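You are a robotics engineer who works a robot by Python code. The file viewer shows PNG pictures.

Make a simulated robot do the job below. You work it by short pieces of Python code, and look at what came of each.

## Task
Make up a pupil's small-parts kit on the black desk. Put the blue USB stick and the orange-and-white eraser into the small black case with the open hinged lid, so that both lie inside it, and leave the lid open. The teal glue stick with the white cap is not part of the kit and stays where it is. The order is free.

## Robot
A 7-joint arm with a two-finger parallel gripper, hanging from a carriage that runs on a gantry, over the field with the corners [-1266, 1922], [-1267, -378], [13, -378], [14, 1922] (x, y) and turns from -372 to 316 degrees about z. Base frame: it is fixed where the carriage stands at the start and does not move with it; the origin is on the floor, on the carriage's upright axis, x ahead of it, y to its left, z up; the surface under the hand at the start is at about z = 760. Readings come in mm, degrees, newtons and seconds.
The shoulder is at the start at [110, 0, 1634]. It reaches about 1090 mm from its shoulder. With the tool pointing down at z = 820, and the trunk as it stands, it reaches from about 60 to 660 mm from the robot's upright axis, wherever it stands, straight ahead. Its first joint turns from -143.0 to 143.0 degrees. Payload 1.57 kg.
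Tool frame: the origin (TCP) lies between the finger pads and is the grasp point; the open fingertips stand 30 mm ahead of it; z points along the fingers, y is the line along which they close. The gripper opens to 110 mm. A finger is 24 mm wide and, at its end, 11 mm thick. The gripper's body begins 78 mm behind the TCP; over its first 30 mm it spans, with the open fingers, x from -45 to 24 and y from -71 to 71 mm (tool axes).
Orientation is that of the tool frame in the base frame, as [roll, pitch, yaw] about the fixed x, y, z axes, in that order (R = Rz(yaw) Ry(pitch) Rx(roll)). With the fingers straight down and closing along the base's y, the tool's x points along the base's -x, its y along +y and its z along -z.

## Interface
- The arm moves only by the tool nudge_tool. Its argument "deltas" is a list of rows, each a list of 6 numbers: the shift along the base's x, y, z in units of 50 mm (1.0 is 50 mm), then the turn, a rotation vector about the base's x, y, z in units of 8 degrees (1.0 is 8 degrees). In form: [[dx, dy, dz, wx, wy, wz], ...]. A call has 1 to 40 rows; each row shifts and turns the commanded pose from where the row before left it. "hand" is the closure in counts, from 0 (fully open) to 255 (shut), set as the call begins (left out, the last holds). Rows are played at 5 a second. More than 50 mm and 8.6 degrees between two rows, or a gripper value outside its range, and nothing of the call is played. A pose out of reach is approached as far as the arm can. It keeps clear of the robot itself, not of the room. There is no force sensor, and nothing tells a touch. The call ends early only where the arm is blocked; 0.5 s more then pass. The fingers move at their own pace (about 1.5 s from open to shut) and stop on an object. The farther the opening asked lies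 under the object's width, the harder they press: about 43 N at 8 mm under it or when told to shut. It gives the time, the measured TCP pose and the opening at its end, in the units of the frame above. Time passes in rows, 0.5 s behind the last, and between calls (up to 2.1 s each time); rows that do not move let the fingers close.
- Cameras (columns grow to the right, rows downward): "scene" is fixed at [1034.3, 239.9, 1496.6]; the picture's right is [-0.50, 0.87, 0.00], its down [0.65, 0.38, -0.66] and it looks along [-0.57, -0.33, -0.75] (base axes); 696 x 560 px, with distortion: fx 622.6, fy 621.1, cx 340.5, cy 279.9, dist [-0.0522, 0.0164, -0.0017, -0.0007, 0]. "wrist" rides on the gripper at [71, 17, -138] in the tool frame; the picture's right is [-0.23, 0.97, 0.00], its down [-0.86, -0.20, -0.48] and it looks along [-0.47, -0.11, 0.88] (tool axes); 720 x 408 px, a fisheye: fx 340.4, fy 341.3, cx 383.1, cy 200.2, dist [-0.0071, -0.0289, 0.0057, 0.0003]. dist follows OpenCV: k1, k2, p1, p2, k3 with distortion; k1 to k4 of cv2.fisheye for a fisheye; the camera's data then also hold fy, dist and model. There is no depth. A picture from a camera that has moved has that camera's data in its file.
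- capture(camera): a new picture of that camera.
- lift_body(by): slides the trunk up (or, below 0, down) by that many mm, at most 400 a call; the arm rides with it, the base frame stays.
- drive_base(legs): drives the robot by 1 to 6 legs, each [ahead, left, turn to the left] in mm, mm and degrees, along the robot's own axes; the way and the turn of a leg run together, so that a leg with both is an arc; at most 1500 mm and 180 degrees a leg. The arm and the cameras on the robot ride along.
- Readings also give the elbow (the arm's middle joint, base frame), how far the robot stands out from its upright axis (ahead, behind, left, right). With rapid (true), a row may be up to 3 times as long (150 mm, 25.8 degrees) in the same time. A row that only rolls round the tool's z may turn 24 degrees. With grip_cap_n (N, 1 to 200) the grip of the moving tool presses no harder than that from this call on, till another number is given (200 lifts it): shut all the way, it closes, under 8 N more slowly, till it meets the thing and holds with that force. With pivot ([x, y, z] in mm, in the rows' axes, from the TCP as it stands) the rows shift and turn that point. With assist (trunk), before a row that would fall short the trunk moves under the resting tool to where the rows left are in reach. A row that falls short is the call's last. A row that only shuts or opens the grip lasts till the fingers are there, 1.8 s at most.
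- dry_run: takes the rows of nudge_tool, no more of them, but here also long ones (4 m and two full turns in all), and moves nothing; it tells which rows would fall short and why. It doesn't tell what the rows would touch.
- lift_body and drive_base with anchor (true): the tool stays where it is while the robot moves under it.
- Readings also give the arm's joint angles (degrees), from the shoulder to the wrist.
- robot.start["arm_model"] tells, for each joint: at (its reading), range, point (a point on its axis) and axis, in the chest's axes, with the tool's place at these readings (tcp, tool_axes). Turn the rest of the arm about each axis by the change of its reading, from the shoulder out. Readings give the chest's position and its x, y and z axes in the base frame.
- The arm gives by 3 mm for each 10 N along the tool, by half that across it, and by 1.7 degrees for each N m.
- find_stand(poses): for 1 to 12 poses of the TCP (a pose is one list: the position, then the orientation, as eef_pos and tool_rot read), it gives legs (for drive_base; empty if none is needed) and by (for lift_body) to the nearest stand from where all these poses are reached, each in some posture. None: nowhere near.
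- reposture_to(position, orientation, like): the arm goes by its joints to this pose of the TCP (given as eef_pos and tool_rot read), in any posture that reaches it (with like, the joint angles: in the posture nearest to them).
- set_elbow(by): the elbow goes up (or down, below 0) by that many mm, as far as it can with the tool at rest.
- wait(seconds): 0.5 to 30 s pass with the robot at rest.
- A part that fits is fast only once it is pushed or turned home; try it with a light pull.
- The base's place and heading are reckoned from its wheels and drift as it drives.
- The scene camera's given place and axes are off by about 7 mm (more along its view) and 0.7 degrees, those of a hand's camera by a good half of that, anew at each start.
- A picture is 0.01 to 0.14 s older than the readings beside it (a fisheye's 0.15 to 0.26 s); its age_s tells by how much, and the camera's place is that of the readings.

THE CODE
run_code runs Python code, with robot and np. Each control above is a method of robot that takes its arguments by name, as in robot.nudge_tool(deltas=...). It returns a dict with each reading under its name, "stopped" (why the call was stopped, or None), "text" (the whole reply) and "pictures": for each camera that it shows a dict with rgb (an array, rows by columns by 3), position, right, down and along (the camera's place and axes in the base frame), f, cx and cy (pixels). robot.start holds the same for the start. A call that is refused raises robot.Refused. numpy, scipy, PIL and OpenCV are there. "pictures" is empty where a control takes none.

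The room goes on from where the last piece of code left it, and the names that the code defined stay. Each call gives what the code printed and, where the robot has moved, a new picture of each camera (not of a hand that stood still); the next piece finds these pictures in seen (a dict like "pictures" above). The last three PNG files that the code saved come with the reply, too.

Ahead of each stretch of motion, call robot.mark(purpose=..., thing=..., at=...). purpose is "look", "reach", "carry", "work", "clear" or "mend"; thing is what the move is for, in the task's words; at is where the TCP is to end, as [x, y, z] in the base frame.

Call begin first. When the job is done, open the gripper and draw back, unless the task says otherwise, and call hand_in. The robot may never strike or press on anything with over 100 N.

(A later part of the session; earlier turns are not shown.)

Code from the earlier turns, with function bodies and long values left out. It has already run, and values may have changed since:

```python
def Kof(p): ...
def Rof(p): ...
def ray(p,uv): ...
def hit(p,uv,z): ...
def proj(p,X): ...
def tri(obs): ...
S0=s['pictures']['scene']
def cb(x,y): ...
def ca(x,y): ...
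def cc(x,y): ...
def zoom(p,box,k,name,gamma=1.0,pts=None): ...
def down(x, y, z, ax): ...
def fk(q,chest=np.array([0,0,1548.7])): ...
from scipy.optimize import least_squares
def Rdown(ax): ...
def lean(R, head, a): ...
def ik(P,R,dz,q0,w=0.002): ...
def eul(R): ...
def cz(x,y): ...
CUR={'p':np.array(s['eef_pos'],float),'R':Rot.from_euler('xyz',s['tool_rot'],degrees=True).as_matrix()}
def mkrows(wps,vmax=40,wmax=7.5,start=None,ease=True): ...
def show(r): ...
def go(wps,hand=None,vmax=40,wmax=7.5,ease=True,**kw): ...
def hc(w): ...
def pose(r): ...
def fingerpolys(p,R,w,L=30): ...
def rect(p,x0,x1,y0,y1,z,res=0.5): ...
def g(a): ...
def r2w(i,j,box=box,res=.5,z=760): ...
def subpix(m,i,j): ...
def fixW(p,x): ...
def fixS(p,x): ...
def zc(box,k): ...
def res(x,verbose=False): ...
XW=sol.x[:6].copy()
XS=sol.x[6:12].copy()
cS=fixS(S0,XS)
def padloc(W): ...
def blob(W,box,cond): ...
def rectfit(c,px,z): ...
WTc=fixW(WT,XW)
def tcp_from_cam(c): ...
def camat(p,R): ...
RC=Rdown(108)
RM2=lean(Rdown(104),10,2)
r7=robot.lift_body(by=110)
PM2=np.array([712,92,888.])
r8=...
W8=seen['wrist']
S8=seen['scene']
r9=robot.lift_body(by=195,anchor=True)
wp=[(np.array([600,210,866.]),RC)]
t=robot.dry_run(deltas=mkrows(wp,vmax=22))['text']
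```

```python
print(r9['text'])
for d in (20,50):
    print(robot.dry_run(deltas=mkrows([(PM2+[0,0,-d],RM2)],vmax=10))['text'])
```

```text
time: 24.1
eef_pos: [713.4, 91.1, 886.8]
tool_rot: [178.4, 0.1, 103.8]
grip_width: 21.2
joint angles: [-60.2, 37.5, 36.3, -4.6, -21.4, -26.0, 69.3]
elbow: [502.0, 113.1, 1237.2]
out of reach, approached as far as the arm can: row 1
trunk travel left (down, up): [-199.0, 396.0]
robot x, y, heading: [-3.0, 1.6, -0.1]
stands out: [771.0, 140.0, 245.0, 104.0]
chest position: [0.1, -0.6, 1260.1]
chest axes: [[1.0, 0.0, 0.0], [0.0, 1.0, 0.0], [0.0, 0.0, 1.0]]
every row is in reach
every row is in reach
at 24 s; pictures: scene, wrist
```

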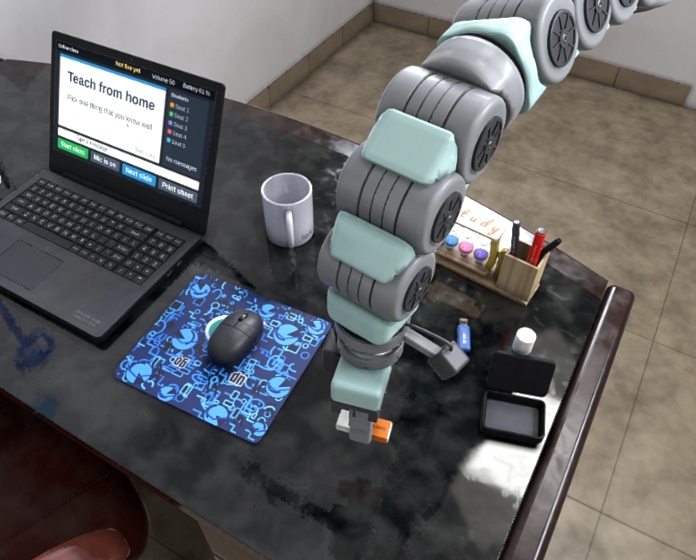

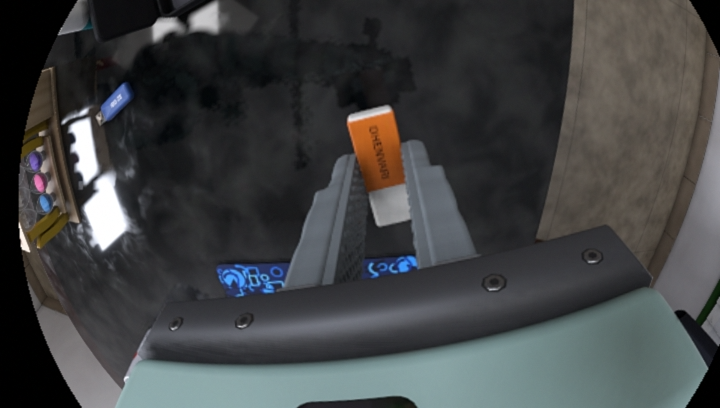

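```python
wp=[(np.array([705,128,856.]),lean(Rdown(105.5),10,1))]
t=robot.dry_run(deltas=mkrows(wp,vmax=14))['text'];print(t)
if t.startswith('every'):
    r9=go(wp,vmax=14)
    W9=robot.capture(camera='wrist')['pictures']['wrist']
    r9b=robot.lift_body(by=180,anchor=True);print(r9b['text'])
    wp=[(np.array([600,212,862.]),RC)]
    t=robot.dry_run(deltas=mkrows(wp,vmax=20))['text'];print(t)
    if r9b['chest position'][2]>1400 and t.startswith('every'):
        r10=go(wp,vmax=20)
```

```text
every row is in reach
stopped None t 25.7 pos [705.6, 125.7, 854.7] rot [179.4, 0.1, 105.4] grip 21.2 q [-64.5, 32.8, 35.5, -1.9, -7.9, -28.2, 69.1] elbow [496.2, 145.3, 1190.2] chest [0.3, -0.2, 1254.5]
  err [ 0.6 -2.3 -1.3] [-0.11  0.38 -0.1 ]
time: 29.0
eef_pos: [705.6, 126.1, 854.2]
tool_rot: [179.1, 0.1, 105.3]
grip_width: 21.2
joint angles: [-45.5, 26.4, 21.8, -4.5, 8.4, -21.2, 73.3]
elbow: [518.7, 132.8, 1250.1]
trunk travel left (down, up): [-373.0, 222.0]
robot x, y, heading: [-3.0, 1.6, -0.1]
stands out: [765.0, 140.0, 223.0, 107.0]
chest position: [-0.3, 0.7, 1435.6]
chest axes: [[1.0, 0.0, -0.0001], [0.0, 1.0, -0.0001], [0.0001, 0.0001, 1.0]]
every row is in reach
stopped None t 31.2 pos [600.0, 212.6, 861.1] rot [-179.5, -0.1, 107.6] grip 21.2 q [-68.3, 32.5, 33.9, -12.1, -9.7, -15.1, 79.8] elbow [466.3, 193.4, 1300.6] chest [-0.3, 0.8, 1435.6]
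  err [ 0.   0.6 -0.9] [-0.06  0.51 -0.4 ]
at 31 s; pictures: scene, wrist
```

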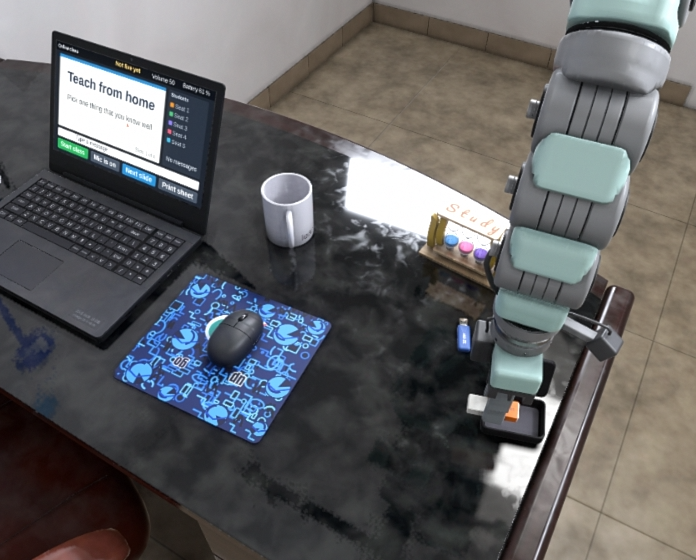

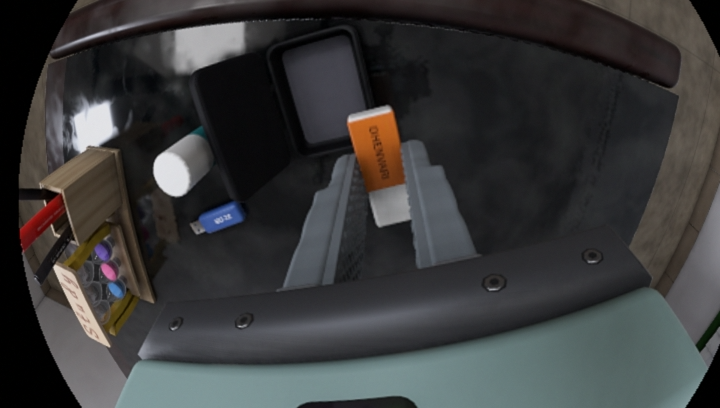

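```python
W10=seen['wrist'];S10=seen['scene']
def avg(cam,n=6):
    ps=[robot.capture(camera=cam)['pictures'][cam] for _ in range(n)]
    p=dict(ps[-1]);p['rgb']=np.mean([q['rgb'] for q in ps],0);return p
W10a=avg('wrist')
zoom(W10a,(250,10,410,180),7,'a.png',0.45)
zoom(W10a,(140,40,310,250),6,'b.png',0.45)
zoom(W9,(80,0,300,160),5,'c.png',0.45)
```

```text
at 31 s; pictures: a.png, b.png, c.png
```

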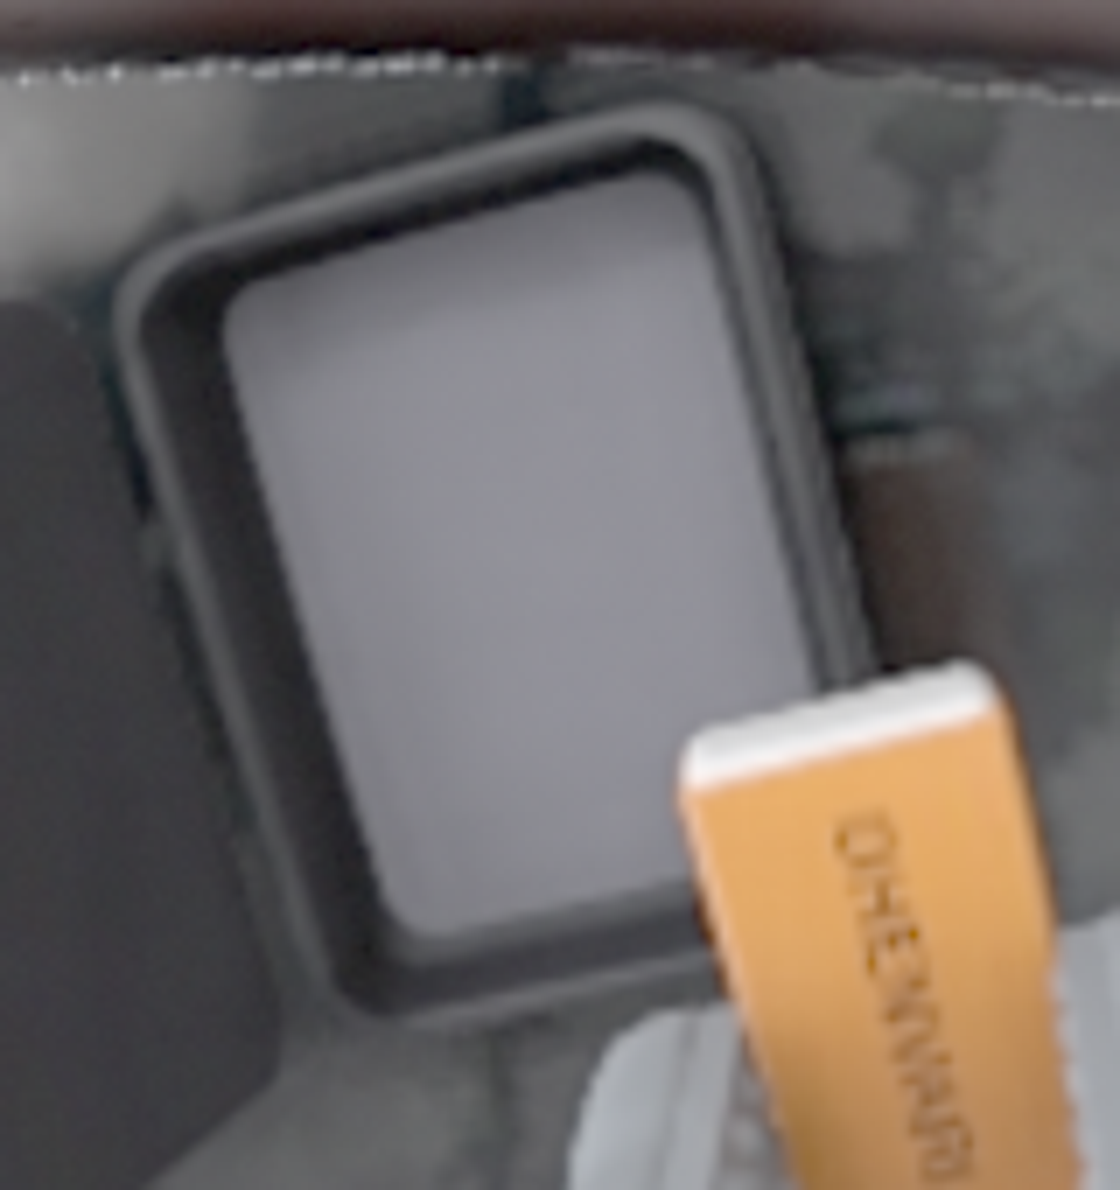

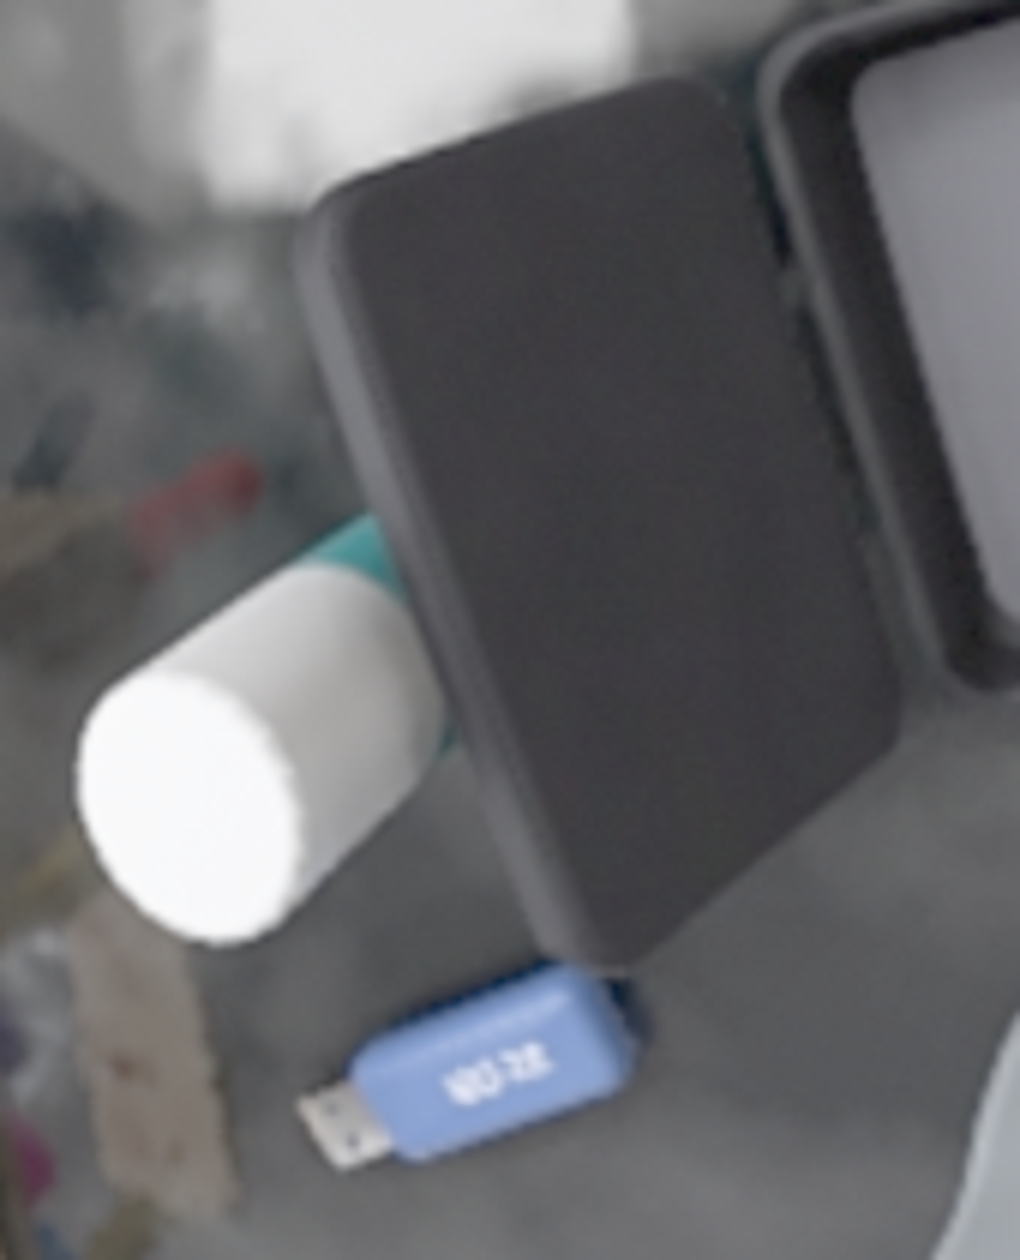

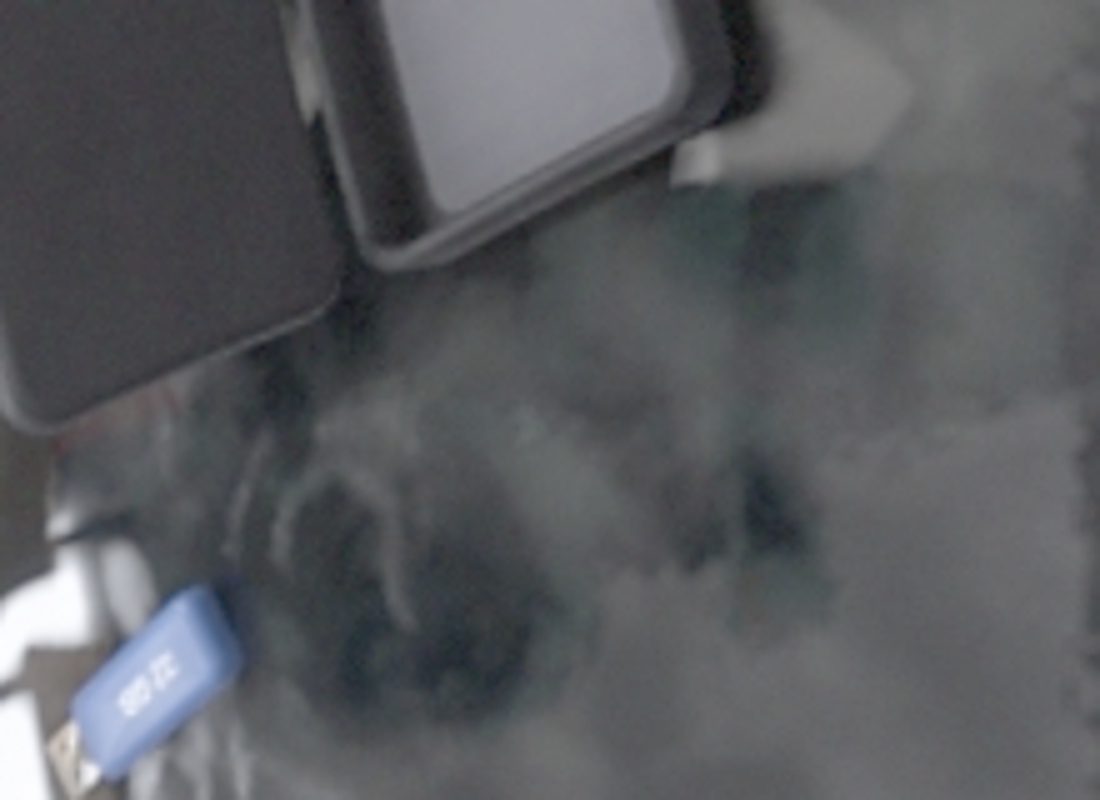

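```python
c10=fixW(W10a,XW);c9=fixW(W9,XW);c8=fixW(W8,XW)
A=zc((250,10),7);B=zc((140,40),6);C_=zc((80,0),5)
# (camera, level, side, pixel)   side: B back, F front, P +y end, M -y end ; level: i inner rim, o outer rim, f floor
OBS=[]
def add(c,f,lv,sd,pts):
    for q in pts: OBS.append((c,lv,sd,f(*q)))
add('10',A,'i','B',[(148,350),(222,600),(316,900)]);add('10',A,'o','B',[(120,360),(192,600),(290,900)])
add('10',A,'i','P',[(260,256),(420,202),(600,146)]);add('10',A,'o','P',[(260,212),(420,160),(600,108)])
add('10',A,'i','F',[(718,215),(768,410),(826,650)])
add('10',A,'i','M',[(450,1008),(690,955)]);add('10',A,'o','M',[(450,1028),(690,978)])
add('10',A,'f','B',[(230,370),(308,620),(375,870)]);add('10',A,'f','P',[(280,276),(450,224),(610,178)])
add('10',A,'f','F',[(705,225),(758,440),(812,670)]);add('10',A,'f','M',[(470,932),(680,880)])
add('9',C_,'i','B',[(318,20),(345,150)]);add('9',C_,'f','B',[(384,20),(420,170)])
add('9',C_,'i','M',[(480,198),(630,118)]);add('9',C_,'i','F',[(660,10),(672,55)])
add('S',cz,'o','B',[(230,610),(450,650),(580,677)]);add('S',cz,'f','B',[(220,675),(400,708),(550,738)])
add('S',cz,'i','F',[(200,900),(380,935),(550,968)]);add('S',cz,'f','P',[(590,790),(587,930)]);add('S',cz,'o','P',[(640,740),(636,930)])
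add('S',cz,'f','M',[(175,700),(162,860)])
def caseaxes(x):
    a=np.radians(x[2]);return np.array([np.cos(a),np.sin(a)]),np.array([np.sin(a),-np.cos(a)])  # long (+y), short (front)
def cres(x):
    l,sv=caseaxes(x);L,Wd,zr,zf,t=x[3:8]
    cams={'10':fixS(c10,np.r_[x[8:11],0,0,0]),'9':fixS(c9,np.r_[x[11:14],0,0,0]),'S':fixS(cS,np.r_[x[14:17],0,0,0])}
    out=[]
    for c,lv,sd,uv in OBS:
        X=hit(cams[c],uv,zf if lv=='f' else zr)[:2]-x[:2];e=t if lv=='o' else 0
        d={'B':-X@sv-Wd/2,'F':X@sv-Wd/2,'P':X@l-L/2,'M':-X@l-L/2}[sd]-e
        out.append(d/(.4 if c=='10' else .7))
    return np.r_[out,x[8:11]/1.5,x[11:14]/1.5,x[14:17]/2,(zf-762.5)/1.5]
o=least_squares(cres,np.r_[562,235,108,74,52,778,762,3,np.zeros(9)],loss='soft_l1');CX=o.x
print(CX);print(np.sqrt(np.diag(np.linalg.inv(o.jac.T@o.jac)))[:8]);print(o.fun)
print('glue top',tri([(c10,B(188,805)),(cS,cz(492,160))]))
print('lid top corners',tri([(c10,B(335,205)),(cS,cz(722,388))]),tri([(c10,B(600,975)),(cS,cz(238,300)),(c9,C_(22,428))]))
print('lid bottom corners',tri([(c10,B(725,70)),(cS,cz(652,660))]),tri([(c10,B(908,740)),(cS,cz(165,562)),(c9,C_(345,305))]))
print('usb label',tri([(c10,B(497,1073)),(cS,ca(218,594)),(c9,C_(148,683))]))
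```

```text
[561.61 238.11 107.49  71.76  51.91 780.1  763.13   3.71   1.87  -2.
  -0.67  -0.74   0.44  -0.59  -1.01   1.94   1.18]
[1.69 1.37 0.38 0.75 0.5  1.67 1.54 0.35]
[ 1.45  1.63  1.98 -0.69 -0.63 -1.04  0.25  1.22  2.36  0.71  1.16  1.39
  0.41  0.6   0.19  4.12  4.77 -0.25  1.05 -2.46 -3.47 -0.8  -4.78 -4.72
 -4.36 -7.34 -7.65 -8.55 -0.99 -1.56 -0.1   1.63 -0.33  1.03 -0.26  0.48
  1.01  0.75 -0.04  0.02 -0.91  2.08  2.14  1.46  0.7   0.93  1.16 -0.86
 -0.84 -0.26 -0.54 -1.71 -1.81  1.25 -1.34 -0.44 -0.49  0.29 -0.39 -0.51
  0.97  0.59  0.42]
glue top (array([485.47, 209.95, 846.46]), [0.23008153257436012, 0.23008153257450578])
lid top corners (array([490.98, 258.42, 819.87]), [1.3161949225590628, 1.3161949225589717]) (array([518.68, 184.81, 829.15]), [0.7560378165065248, 2.994572441034609, 2.400815830717351])
lid bottom corners (array([516.58, 266.  , 777.89]), [1.049915013170003, 1.0499150131700374]) (array([536.59, 188.24, 774.99]), [0.4664150745831348, 2.144889855869585, 1.774454500649705])
usb label (array([469.56, 130.35, 765.51]), [0.33002783680333286, 1.9377969495753273, 2.007917584921675])
at 31 s; pictures: none, as the robot has not moved
```

```python
def ccams(x): return {'10':fixS(c10,np.r_[x[8:11],0,0,0]),'9':fixS(c9,np.r_[x[11:14],0,0,0]),'S':fixS(cS,np.r_[x[14:17],0,0,0])}
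def cres(x):
    l,sv=caseaxes(x);L,Wd,zr,zf,t=x[3:8];cams=ccams(x)
    out=[]
    for c,lv,sd,uv in OBS:
        X=hit(cams[c],uv,zf if lv=='f' else zr)[:2]-x[:2];e={'o':t,'i':0,'f':-x[17 if sd in 'BF' else 18]}[lv]
        d={'B':-X@sv-Wd/2,'F':X@sv-Wd/2,'P':X@l-L/2,'M':-X@l-L/2}[sd]-e
        out.append(d/(.4 if c=='10' else .7))
    return np.r_[out,x[8:11]/1.5,x[11:14]/1.5,x[14:17]/2,(zf-763.5)/2.5,(x[17]-x[18])/1]
o=least_squares(cres,np.r_[562,235,108,74,52,778,762,3,np.zeros(9),2,2],loss='soft_l1');CX=o.x
print(CX);print(np.sqrt(np.diag(np.linalg.inv(o.jac.T@o.jac)))[:8]);print(o.fun)
def casepolys(x,sh=np.zeros(3)):
    l,sv=caseaxes(x);L,Wd,zr,zf,t=x[3:8];out=[]
    for e,e2,z in ((0,0,zr),(t,t,zr),(-x[18],-x[17],zf),(t,t,760.5)):
        P=[np.r_[x[:2]+a*l*(L/2+e)+b*sv*(Wd/2+e2),z]+sh for a,b in ((1,1),(1,-1),(-1,-1),(-1,1),(1,1))]
        out.append(np.vstack([np.linspace(P[i],P[i+1],8) for i in range(4)]))
    return out
cams=ccams(CX)
zoom(W10a,(250,10,410,180),7,'a.png',0.45,[proj(cams['10'],p) for p in casepolys(CX)[:3]])
zoom(S0,(465,365,575,460),10,'b.png',0.45,[proj(cams['S'],p) for p in casepolys(CX)])
zoom(W9,(110,0,260,70),8,'c.png',0.45,[proj(cams['9'],p) for p in casepolys(CX)])
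```

```text
[559.5  238.79 107.25  75.57  53.76 776.43 763.92   2.81   0.62  -0.29
  -0.33  -0.06  -0.76  -0.23  -1.04   3.34   0.75   2.92   3.06]
[1.35 1.17 0.25 0.71 0.45 1.75 1.81 0.25]
[ 0.14  0.07  0.11  0.39  0.21 -0.53 -2.56 -1.41 -0.07  0.36  0.98  1.38
 -0.35  0.04 -0.15  0.94  1.35 -1.07 -0.   -0.38 -1.66  0.74 -0.29 -0.05
  0.47  0.33  0.24 -0.42 -0.05 -0.85 -0.32  1.32 -0.87  0.34 -0.41  0.19
  0.23  0.01 -0.34 -0.06 -0.87  0.5   0.74  0.21  0.03  0.08  0.15  0.38
  0.56 -0.61 -0.68  0.19 -0.09  0.42 -0.19 -0.22 -0.04 -0.51 -0.15 -0.52
  1.67  0.37  0.17 -0.14]
at 31 s; pictures: a.png, b.png, c.png
```

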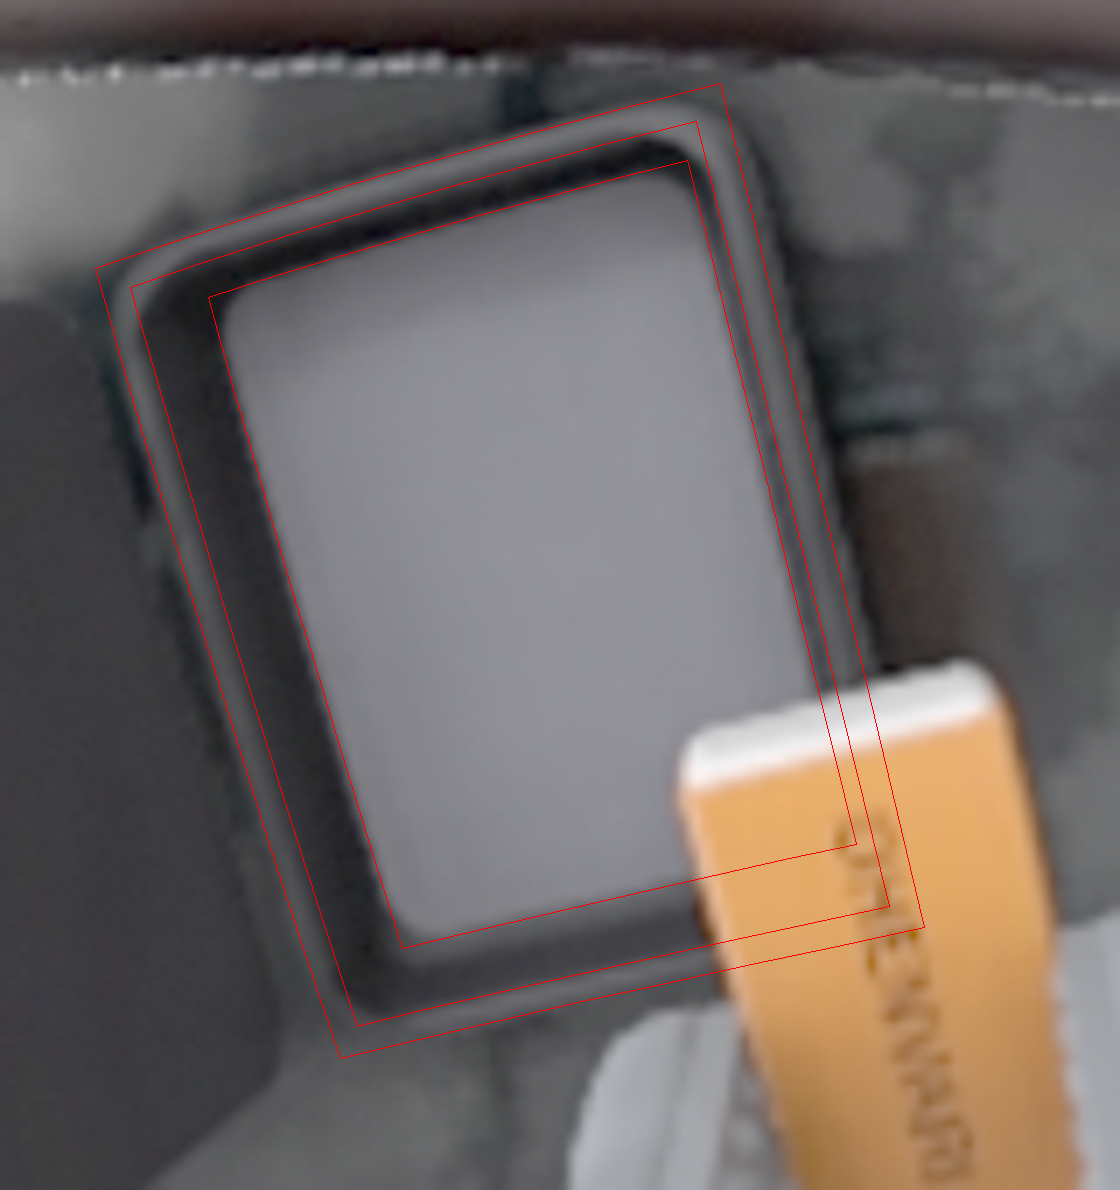

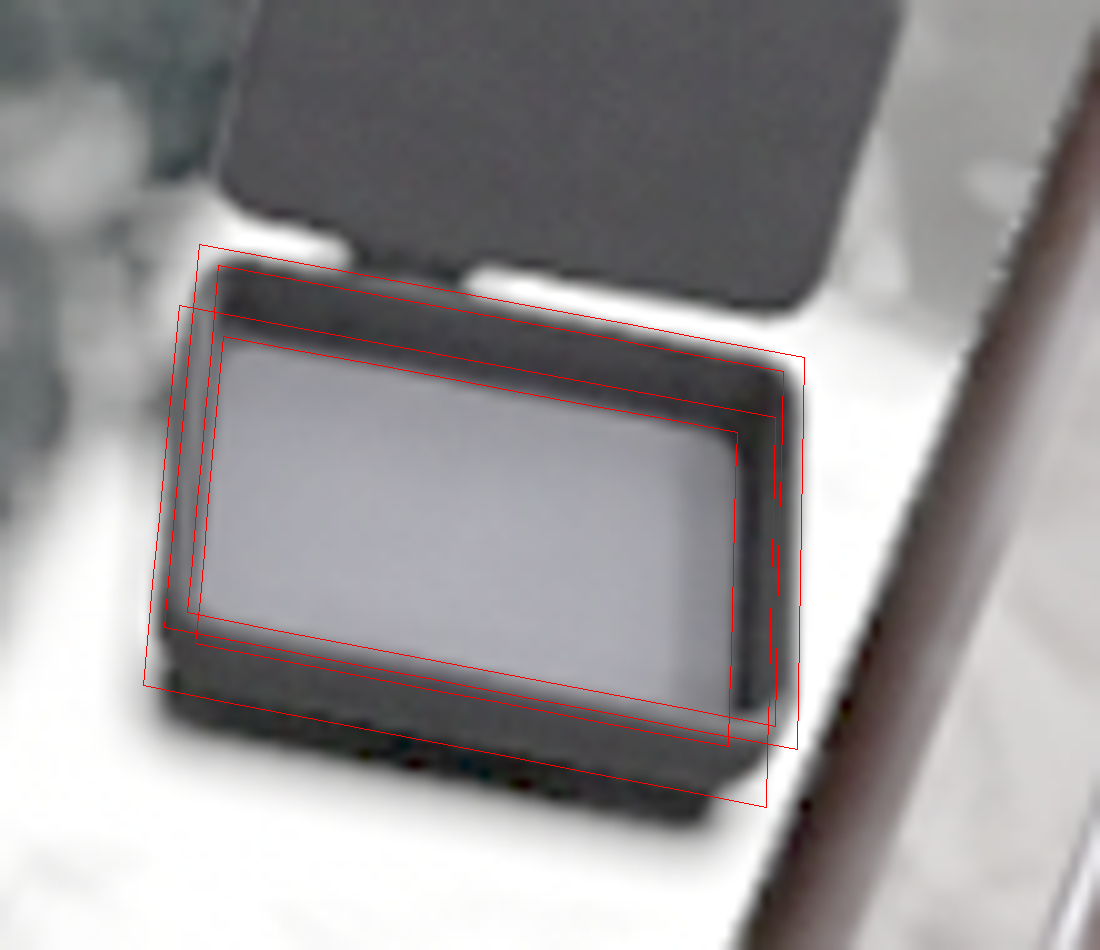

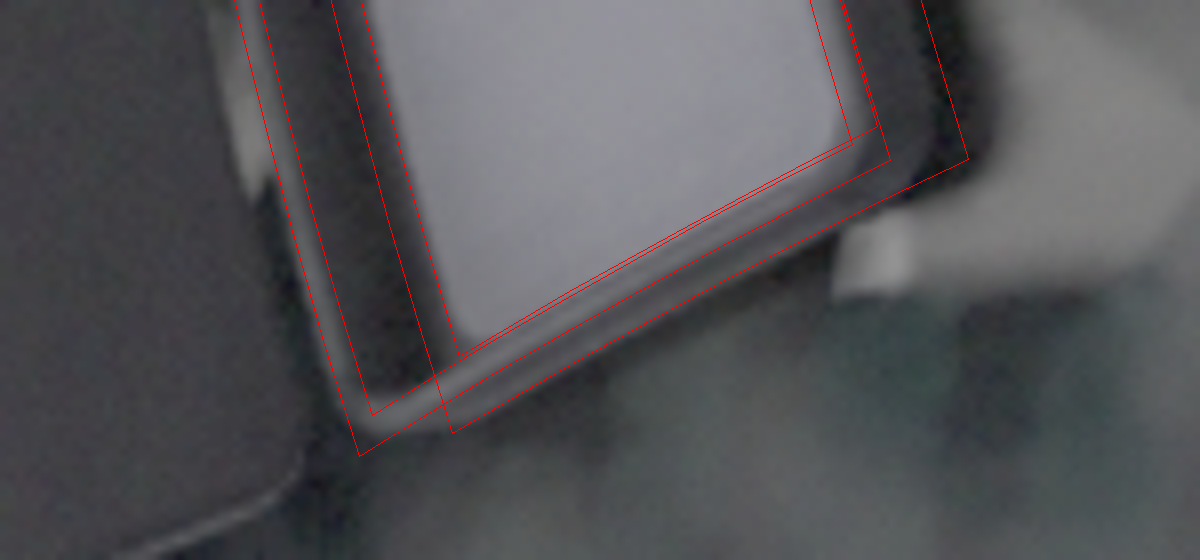

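```python
def boxpolys(c,R,dims):
    L,Wd,H=dims;out=[]
    for z in (-H/2,H/2):
        out.append(np.array([[a*L/2,b*Wd/2,z] for a,b in ((1,1),(1,-1),(-1,-1),(-1,1),(1,1))])@R.T+c)
    return out
px=blob(W10a,(340,95,412,235),lambda a:(a[...,0]>140)&((a[...,0]-a[...,2])>-12))
D=zc((335,95),8)
zoom(W10a,(335,95,425,235),8,'a.png',0.8,[proj(WTc,p) for p in boxpolys(np.array([3,0,30.]),np.eye(3),(61.3,22.3,12))]+[proj(WTc,p) for p in fingerpolys(np.zeros(3),np.eye(3),22.3)])
p8,R8=pose(r8);p10,R10=pose(r10)
c=fixS(S8,XS)
zoom(S8,(325,395,405,455),12,'b.png',0.7,[proj(c,p@R8.T+p8) for p in boxpolys(np.array([3,0,30.]),np.eye(3),(61.3,22.3,12))]+[proj(c,p) for p in fingerpolys(p8,R8,22.3)])
zoom(S10,(455,375,555,455),11,'c.png',0.6,[proj(c,p@R10.T+p10) for p in boxpolys(np.array([3,0,30.]),np.eye(3),(61.3,22.3,12))]+[proj(c,p) for p in fingerpolys(p10,R10,22.3)])
```

```text
at 31 s; pictures: a.png, b.png, c.png
```

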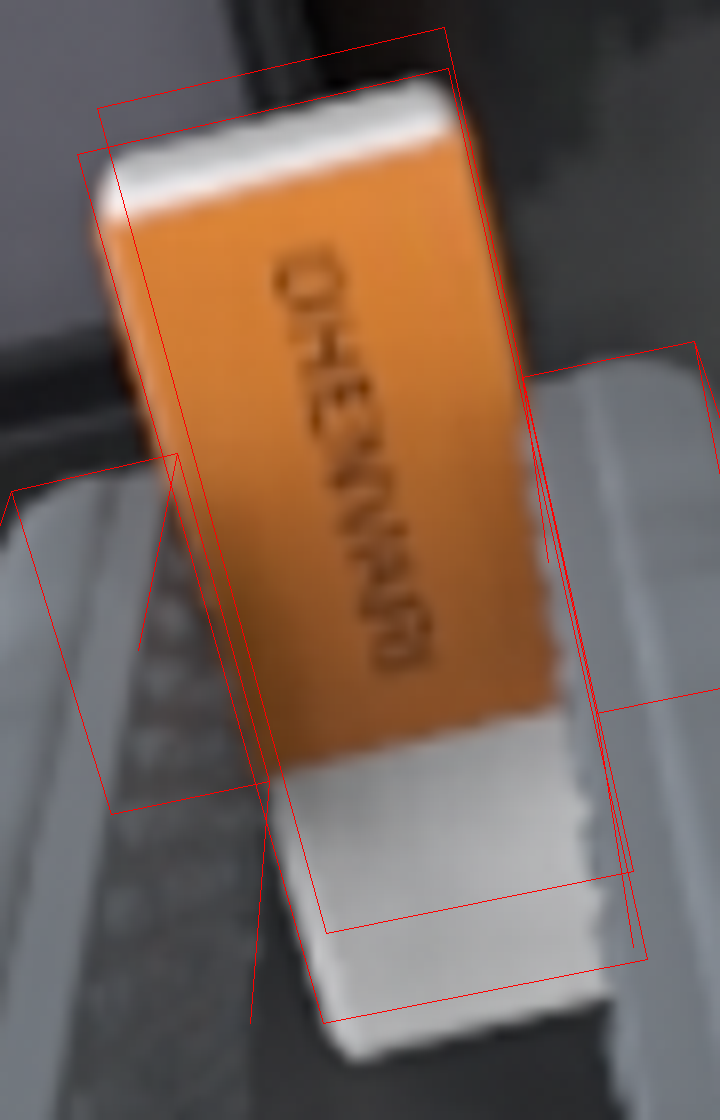

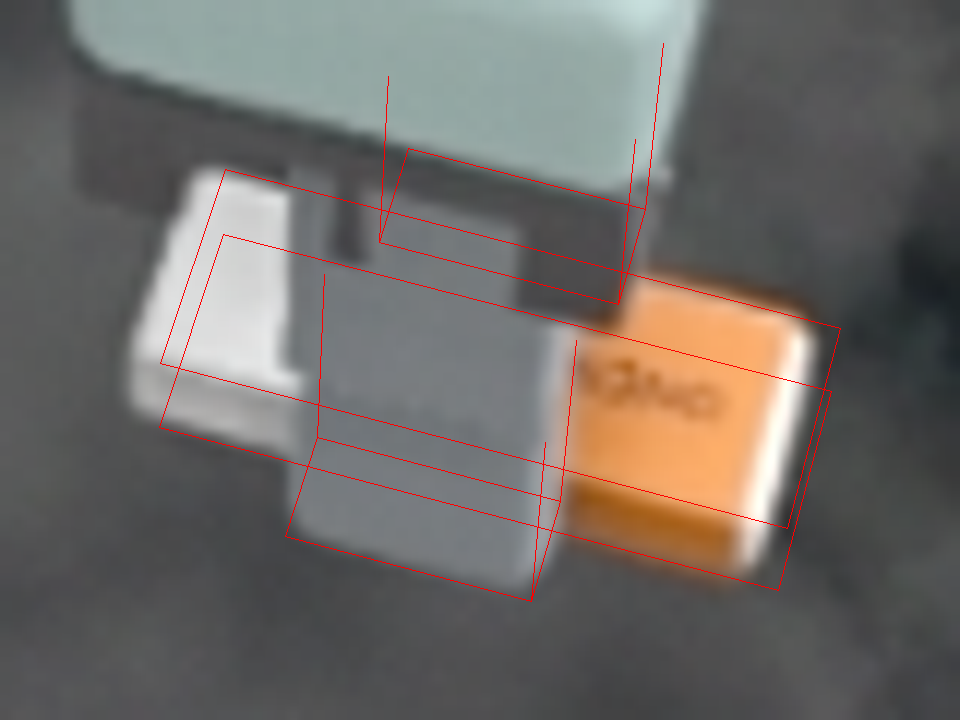

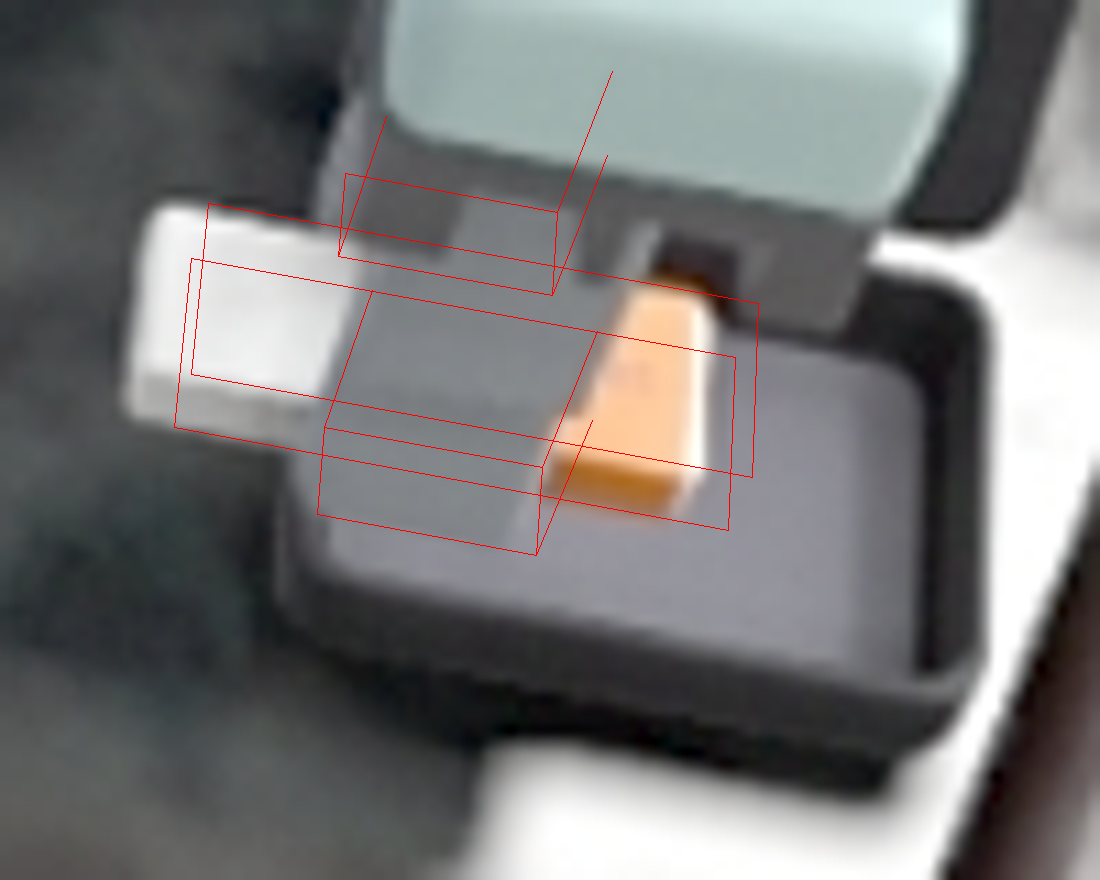

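```python
RC=Rdown(107.5)
robot.mark(purpose='carry',thing='orange-and-white eraser',at=[571,242,808])
wp=[(np.array([576,237,838.]),RC),(np.array([571,242,821.]),RC)]
t=robot.dry_run(deltas=mkrows(wp,vmax=8))['text'];print(t)
if t.startswith('every'):
    r11=go(wp,vmax=8)
    W11=avg('wrist');S11=robot.capture(camera='scene')['pictures']['scene']
    zoom(W11,(260,60,450,260),6,'a.png',0.45,[proj(fixW(W11,XW),p) for p in casepolys(CX)[:3]])
```

```text
every row is in reach
stopped None t 33.5 pos [572.0, 242.3, 819.2] rot [-179.5, 0.0, 107.6] grip 21.2 q [-67.4, 30.9, 29.7, -13.3, -3.6, -12.9, 83.2] elbow [457.9, 220.7, 1274.2] chest [-0.4, 0.8, 1435.6]
  err [ 1.   0.3 -1.8] [-0.15  0.48  0.1 ]
at 34 s; pictures: scene, wrist, a.png
```

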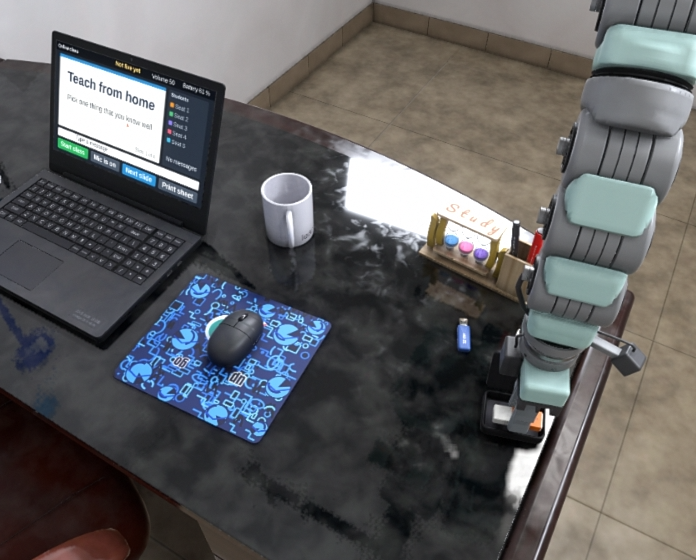

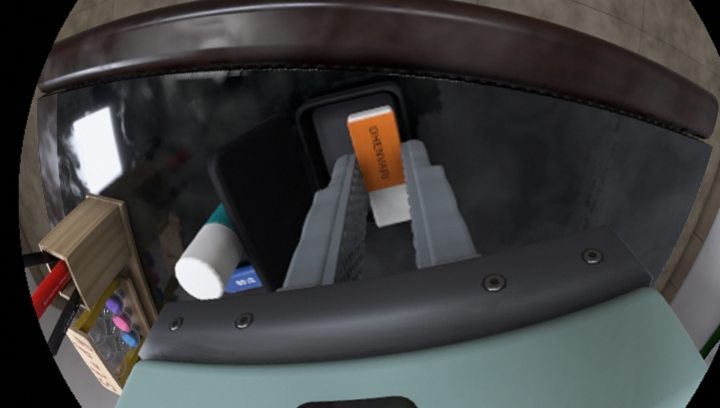

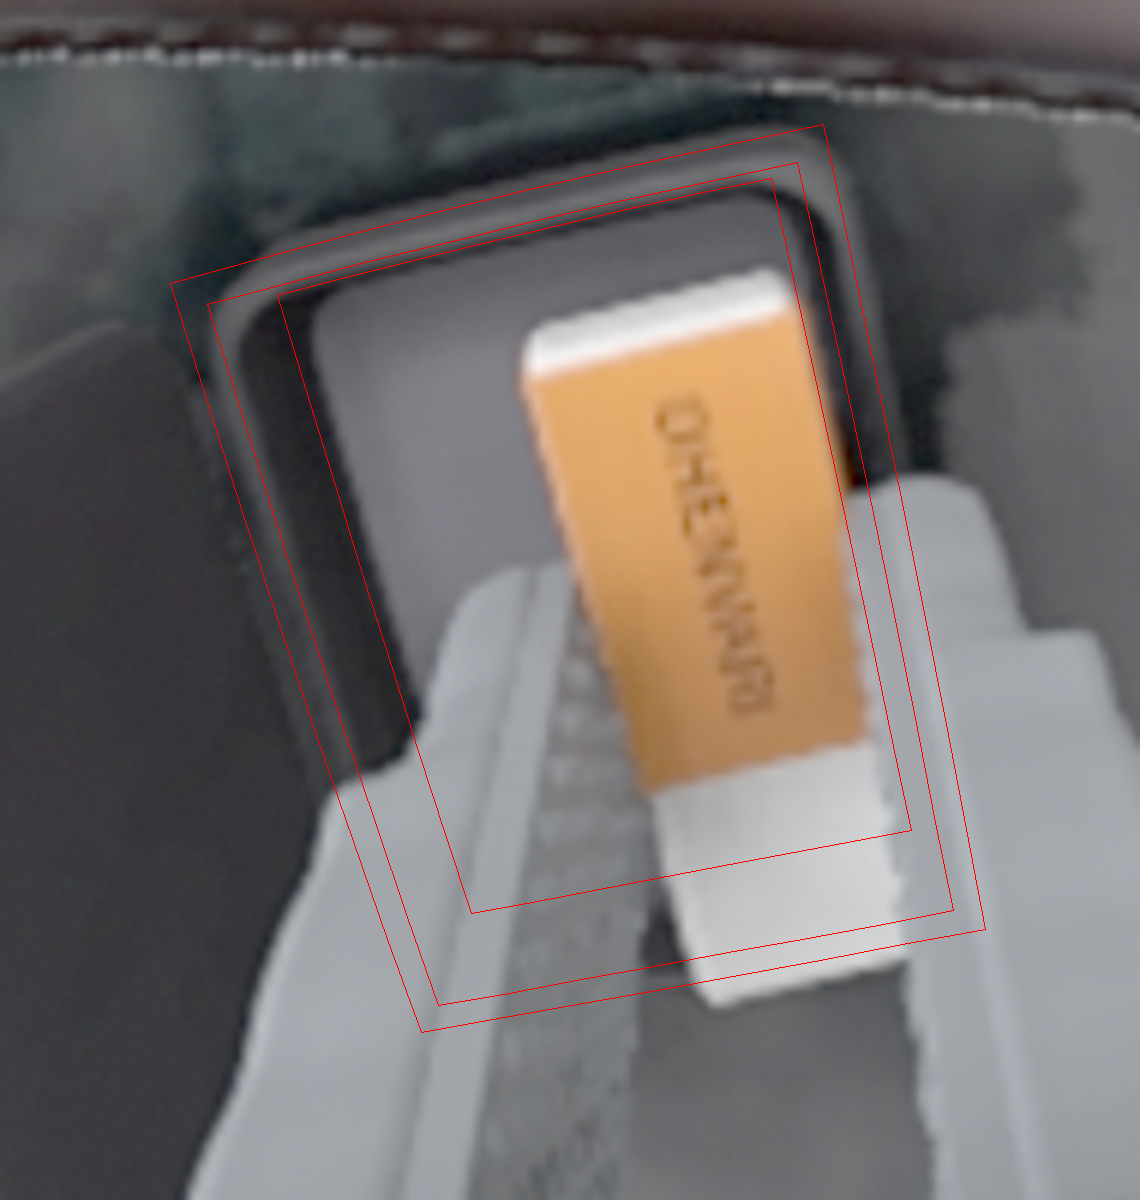

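```python
c11=fixW(W11,XW);A11=zc((260,60),6)
add('11',A11,'i','B',[(243,390),(290,560),(355,750)]);add('11',A11,'o','B',[(213,390),(260,560),(322,750)])
add('11',A11,'i','P',[(330,283),(520,231),(720,188)]);add('11',A11,'i','F',[(838,270),(868,420)])
add('11',A11,'f','B',[(320,370),(365,530),(412,680)]);add('11',A11,'f','F',[(800,265)])
add('11',A11,'i','M',[(665,968)])
def ccams(x): return {'10':fixS(c10,np.r_[x[8:11],0,0,0]),'9':fixS(c9,np.r_[x[11:14],0,0,0]),'S':fixS(cS,np.r_[x[14:17],0,0,0]),'11':fixS(c11,np.r_[x[19:22],0,0,x[22]])}
def cres(x):
    l,sv=caseaxes(x);L,Wd,zr,zf,t=x[3:8];cams=ccams(x)
    out=[]
    for c,lv,sd,uv in OBS:
        X=hit(cams[c],uv,zf if lv=='f' else zr)[:2]-x[:2];e={'o':t,'i':0,'f':-x[17 if sd in 'BF' else 18]}[lv]
        d={'B':-X@sv-Wd/2,'F':X@sv-Wd/2,'P':X@l-L/2,'M':-X@l-L/2}[sd]-e
        out.append(d/(.4 if c in('10','11') else .7))
    return np.r_[out,x[8:11]/1.5,x[11:14]/1.5,x[14:17]/2,(zf-763.5)/2.5,(x[17]-x[18])/1,x[19:22]/1.5,x[22]/.3]
o=least_squares(cres,np.r_[CX[:19],0,0,0,0],loss='soft_l1');CX=o.x
print(CX);print(o.fun[-32:])
cam=ccams(CX)['11'];pt,Rt=tcp_from_cam(cam);print(pt,eul(Rt))
l,sv=caseaxes(CX)
def incase(P): P=np.atleast_2d(P);d=P[:,:2]-CX[:2];return np.c_[d@l,d@sv,P[:,2]-CX[5]]
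print('eraser bottom corners (l,s,above rim)\n',incase(boxpolys(np.array([.3,0,30.]),np.eye(3),(61.3,22.3,12))[1][:4]@Rt.T+pt),'\nhalf opening',CX[3:5]/2)
zoom(W11,(260,60,450,260),6,'a.png',0.45,[proj(cam,p) for p in casepolys(CX)[:3]])
zoom(S11,(470,380,560,455),12,'b.png',0.5)
```

```text
[560.09 238.79 107.21  75.08  53.84 777.2  764.55   2.91   1.05  -0.44
  -0.2    0.08  -0.5   -0.22  -0.92   3.31   0.66   3.21   2.9   -0.5
  -0.07  -0.29  -0.13]
[-0.02  0.09  1.52  0.77 -0.38  1.24  1.46 -0.88  0.27 -0.11  0.49  0.21
 -1.73 -1.04 -1.26 -0.14 -0.57  0.7  -0.29 -0.13  0.05 -0.33 -0.14 -0.46
  1.66  0.33  0.42  0.32 -0.33 -0.05 -0.19 -0.45]
[572.49 242.82 819.68] [-179.46   -0.07  107.92]
eraser bottom corners (l,s,above rim)
 [[ 31.3   23.46   6.41]
 [ 31.03   1.16   6.62]
 [-30.27   1.92   6.54]
 [-29.99  24.22   6.33]] 
half opening [37.54 26.92]
at 34 s; pictures: a.png, b.png
```

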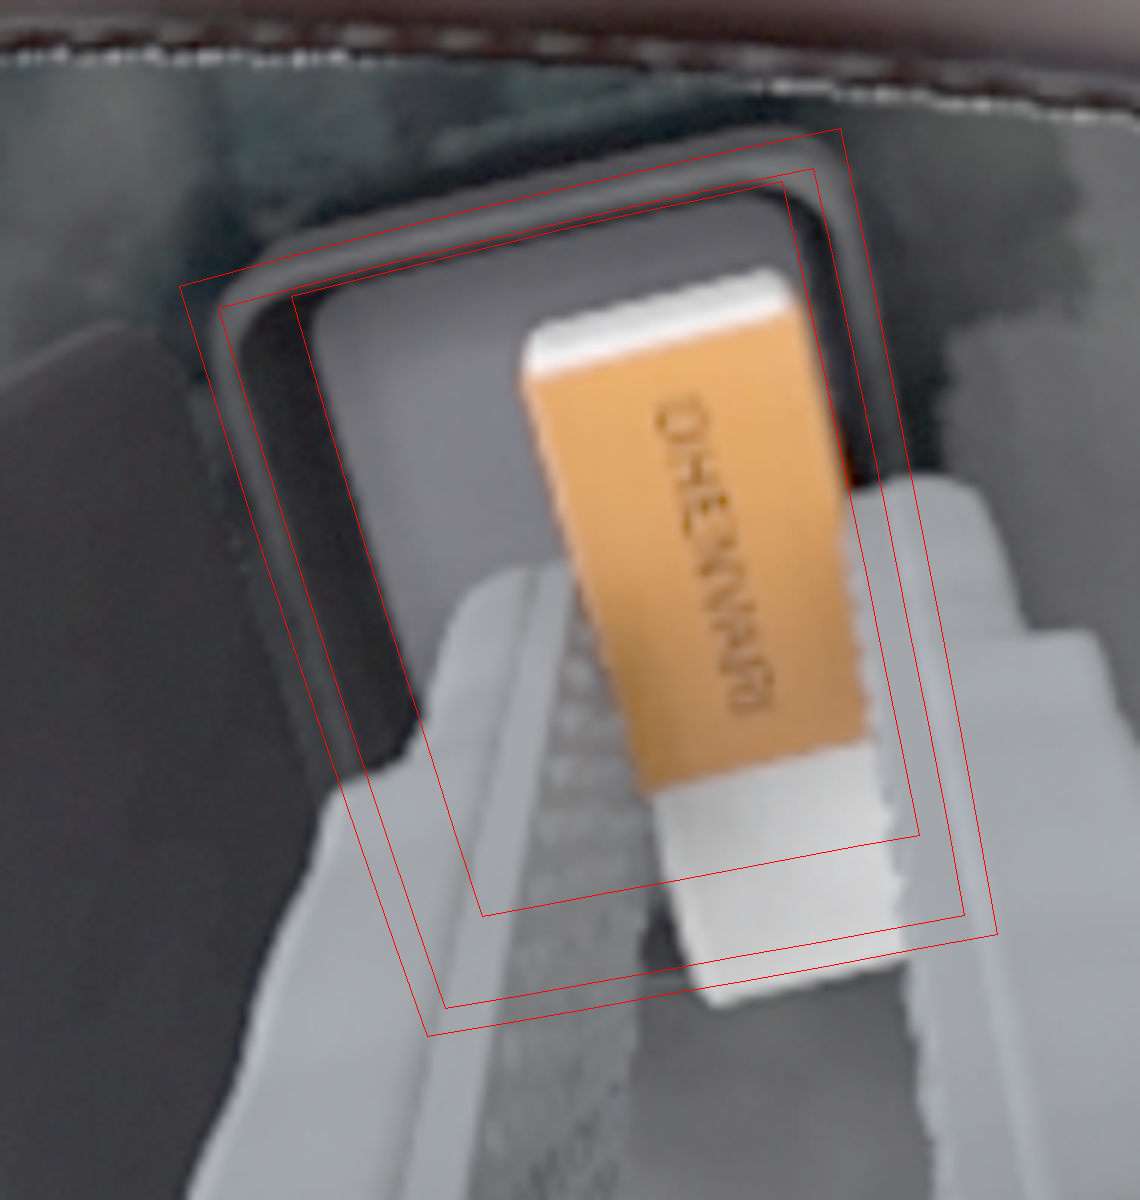

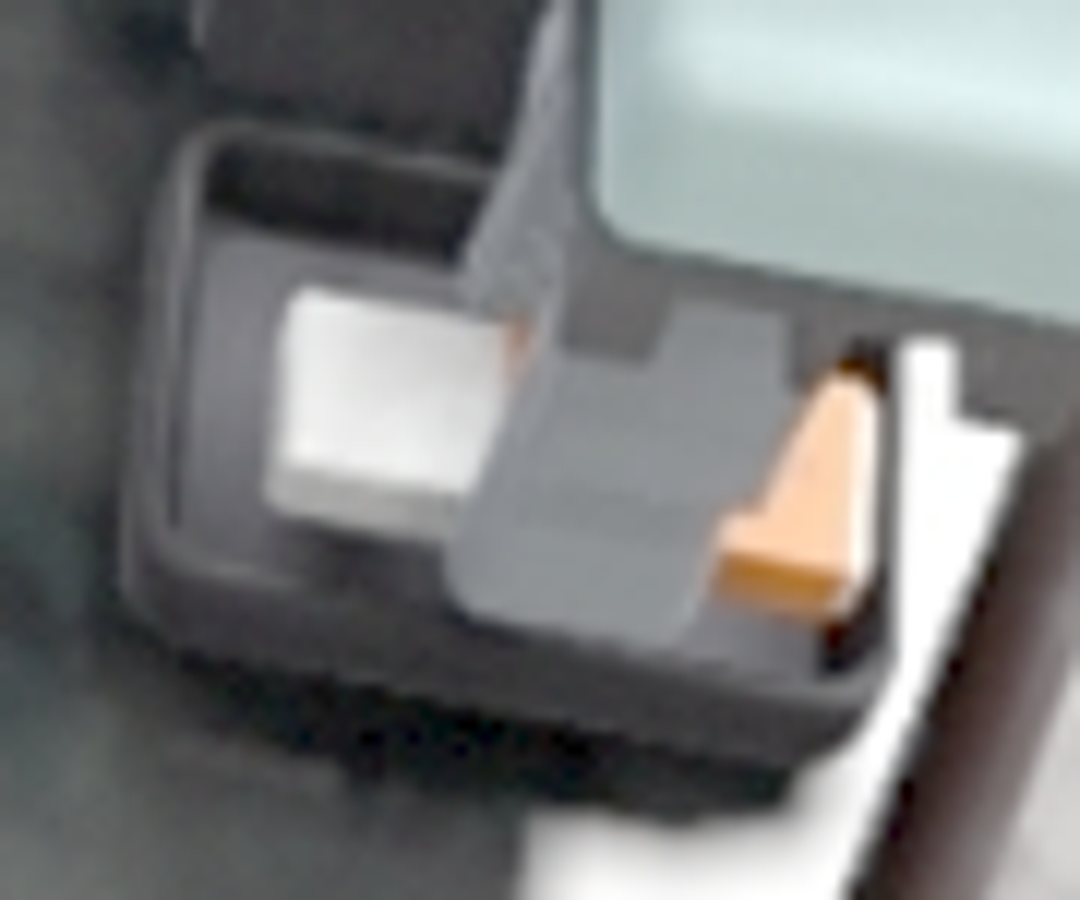

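```python
RC=Rdown(107.1)
r12=go([(np.array([571.1,241.9,809.4]),RC)],vmax=3.5)
W12=avg('wrist',4);S12=robot.capture(camera='scene')['pictures']['scene']
c12=fixS(fixW(W12,XW),np.r_[CX[19:22],0,0,CX[22]])
zoom(W12,(260,60,450,260),6,'a.png',0.45,[proj(c12,p) for p in casepolys(CX)[:3]])
zoom(S12,(470,380,560,455),12,'b.png',0.5)
```

```text
stopped None t 35.0 pos [570.9, 241.7, 809.1] rot [-179.7, 0.0, 107.2] grip 21.2 q [-69.6, 29.4, 29.8, -12.1, 2.4, -13.6, 80.9] elbow [448.6, 224.7, 1259.2] chest [-0.3, 0.8, 1436.1]
  err [-0.2 -0.2 -0.3] [-0.09  0.29  0.1 ]
at 35 s; pictures: scene, wrist, a.png, b.png
```

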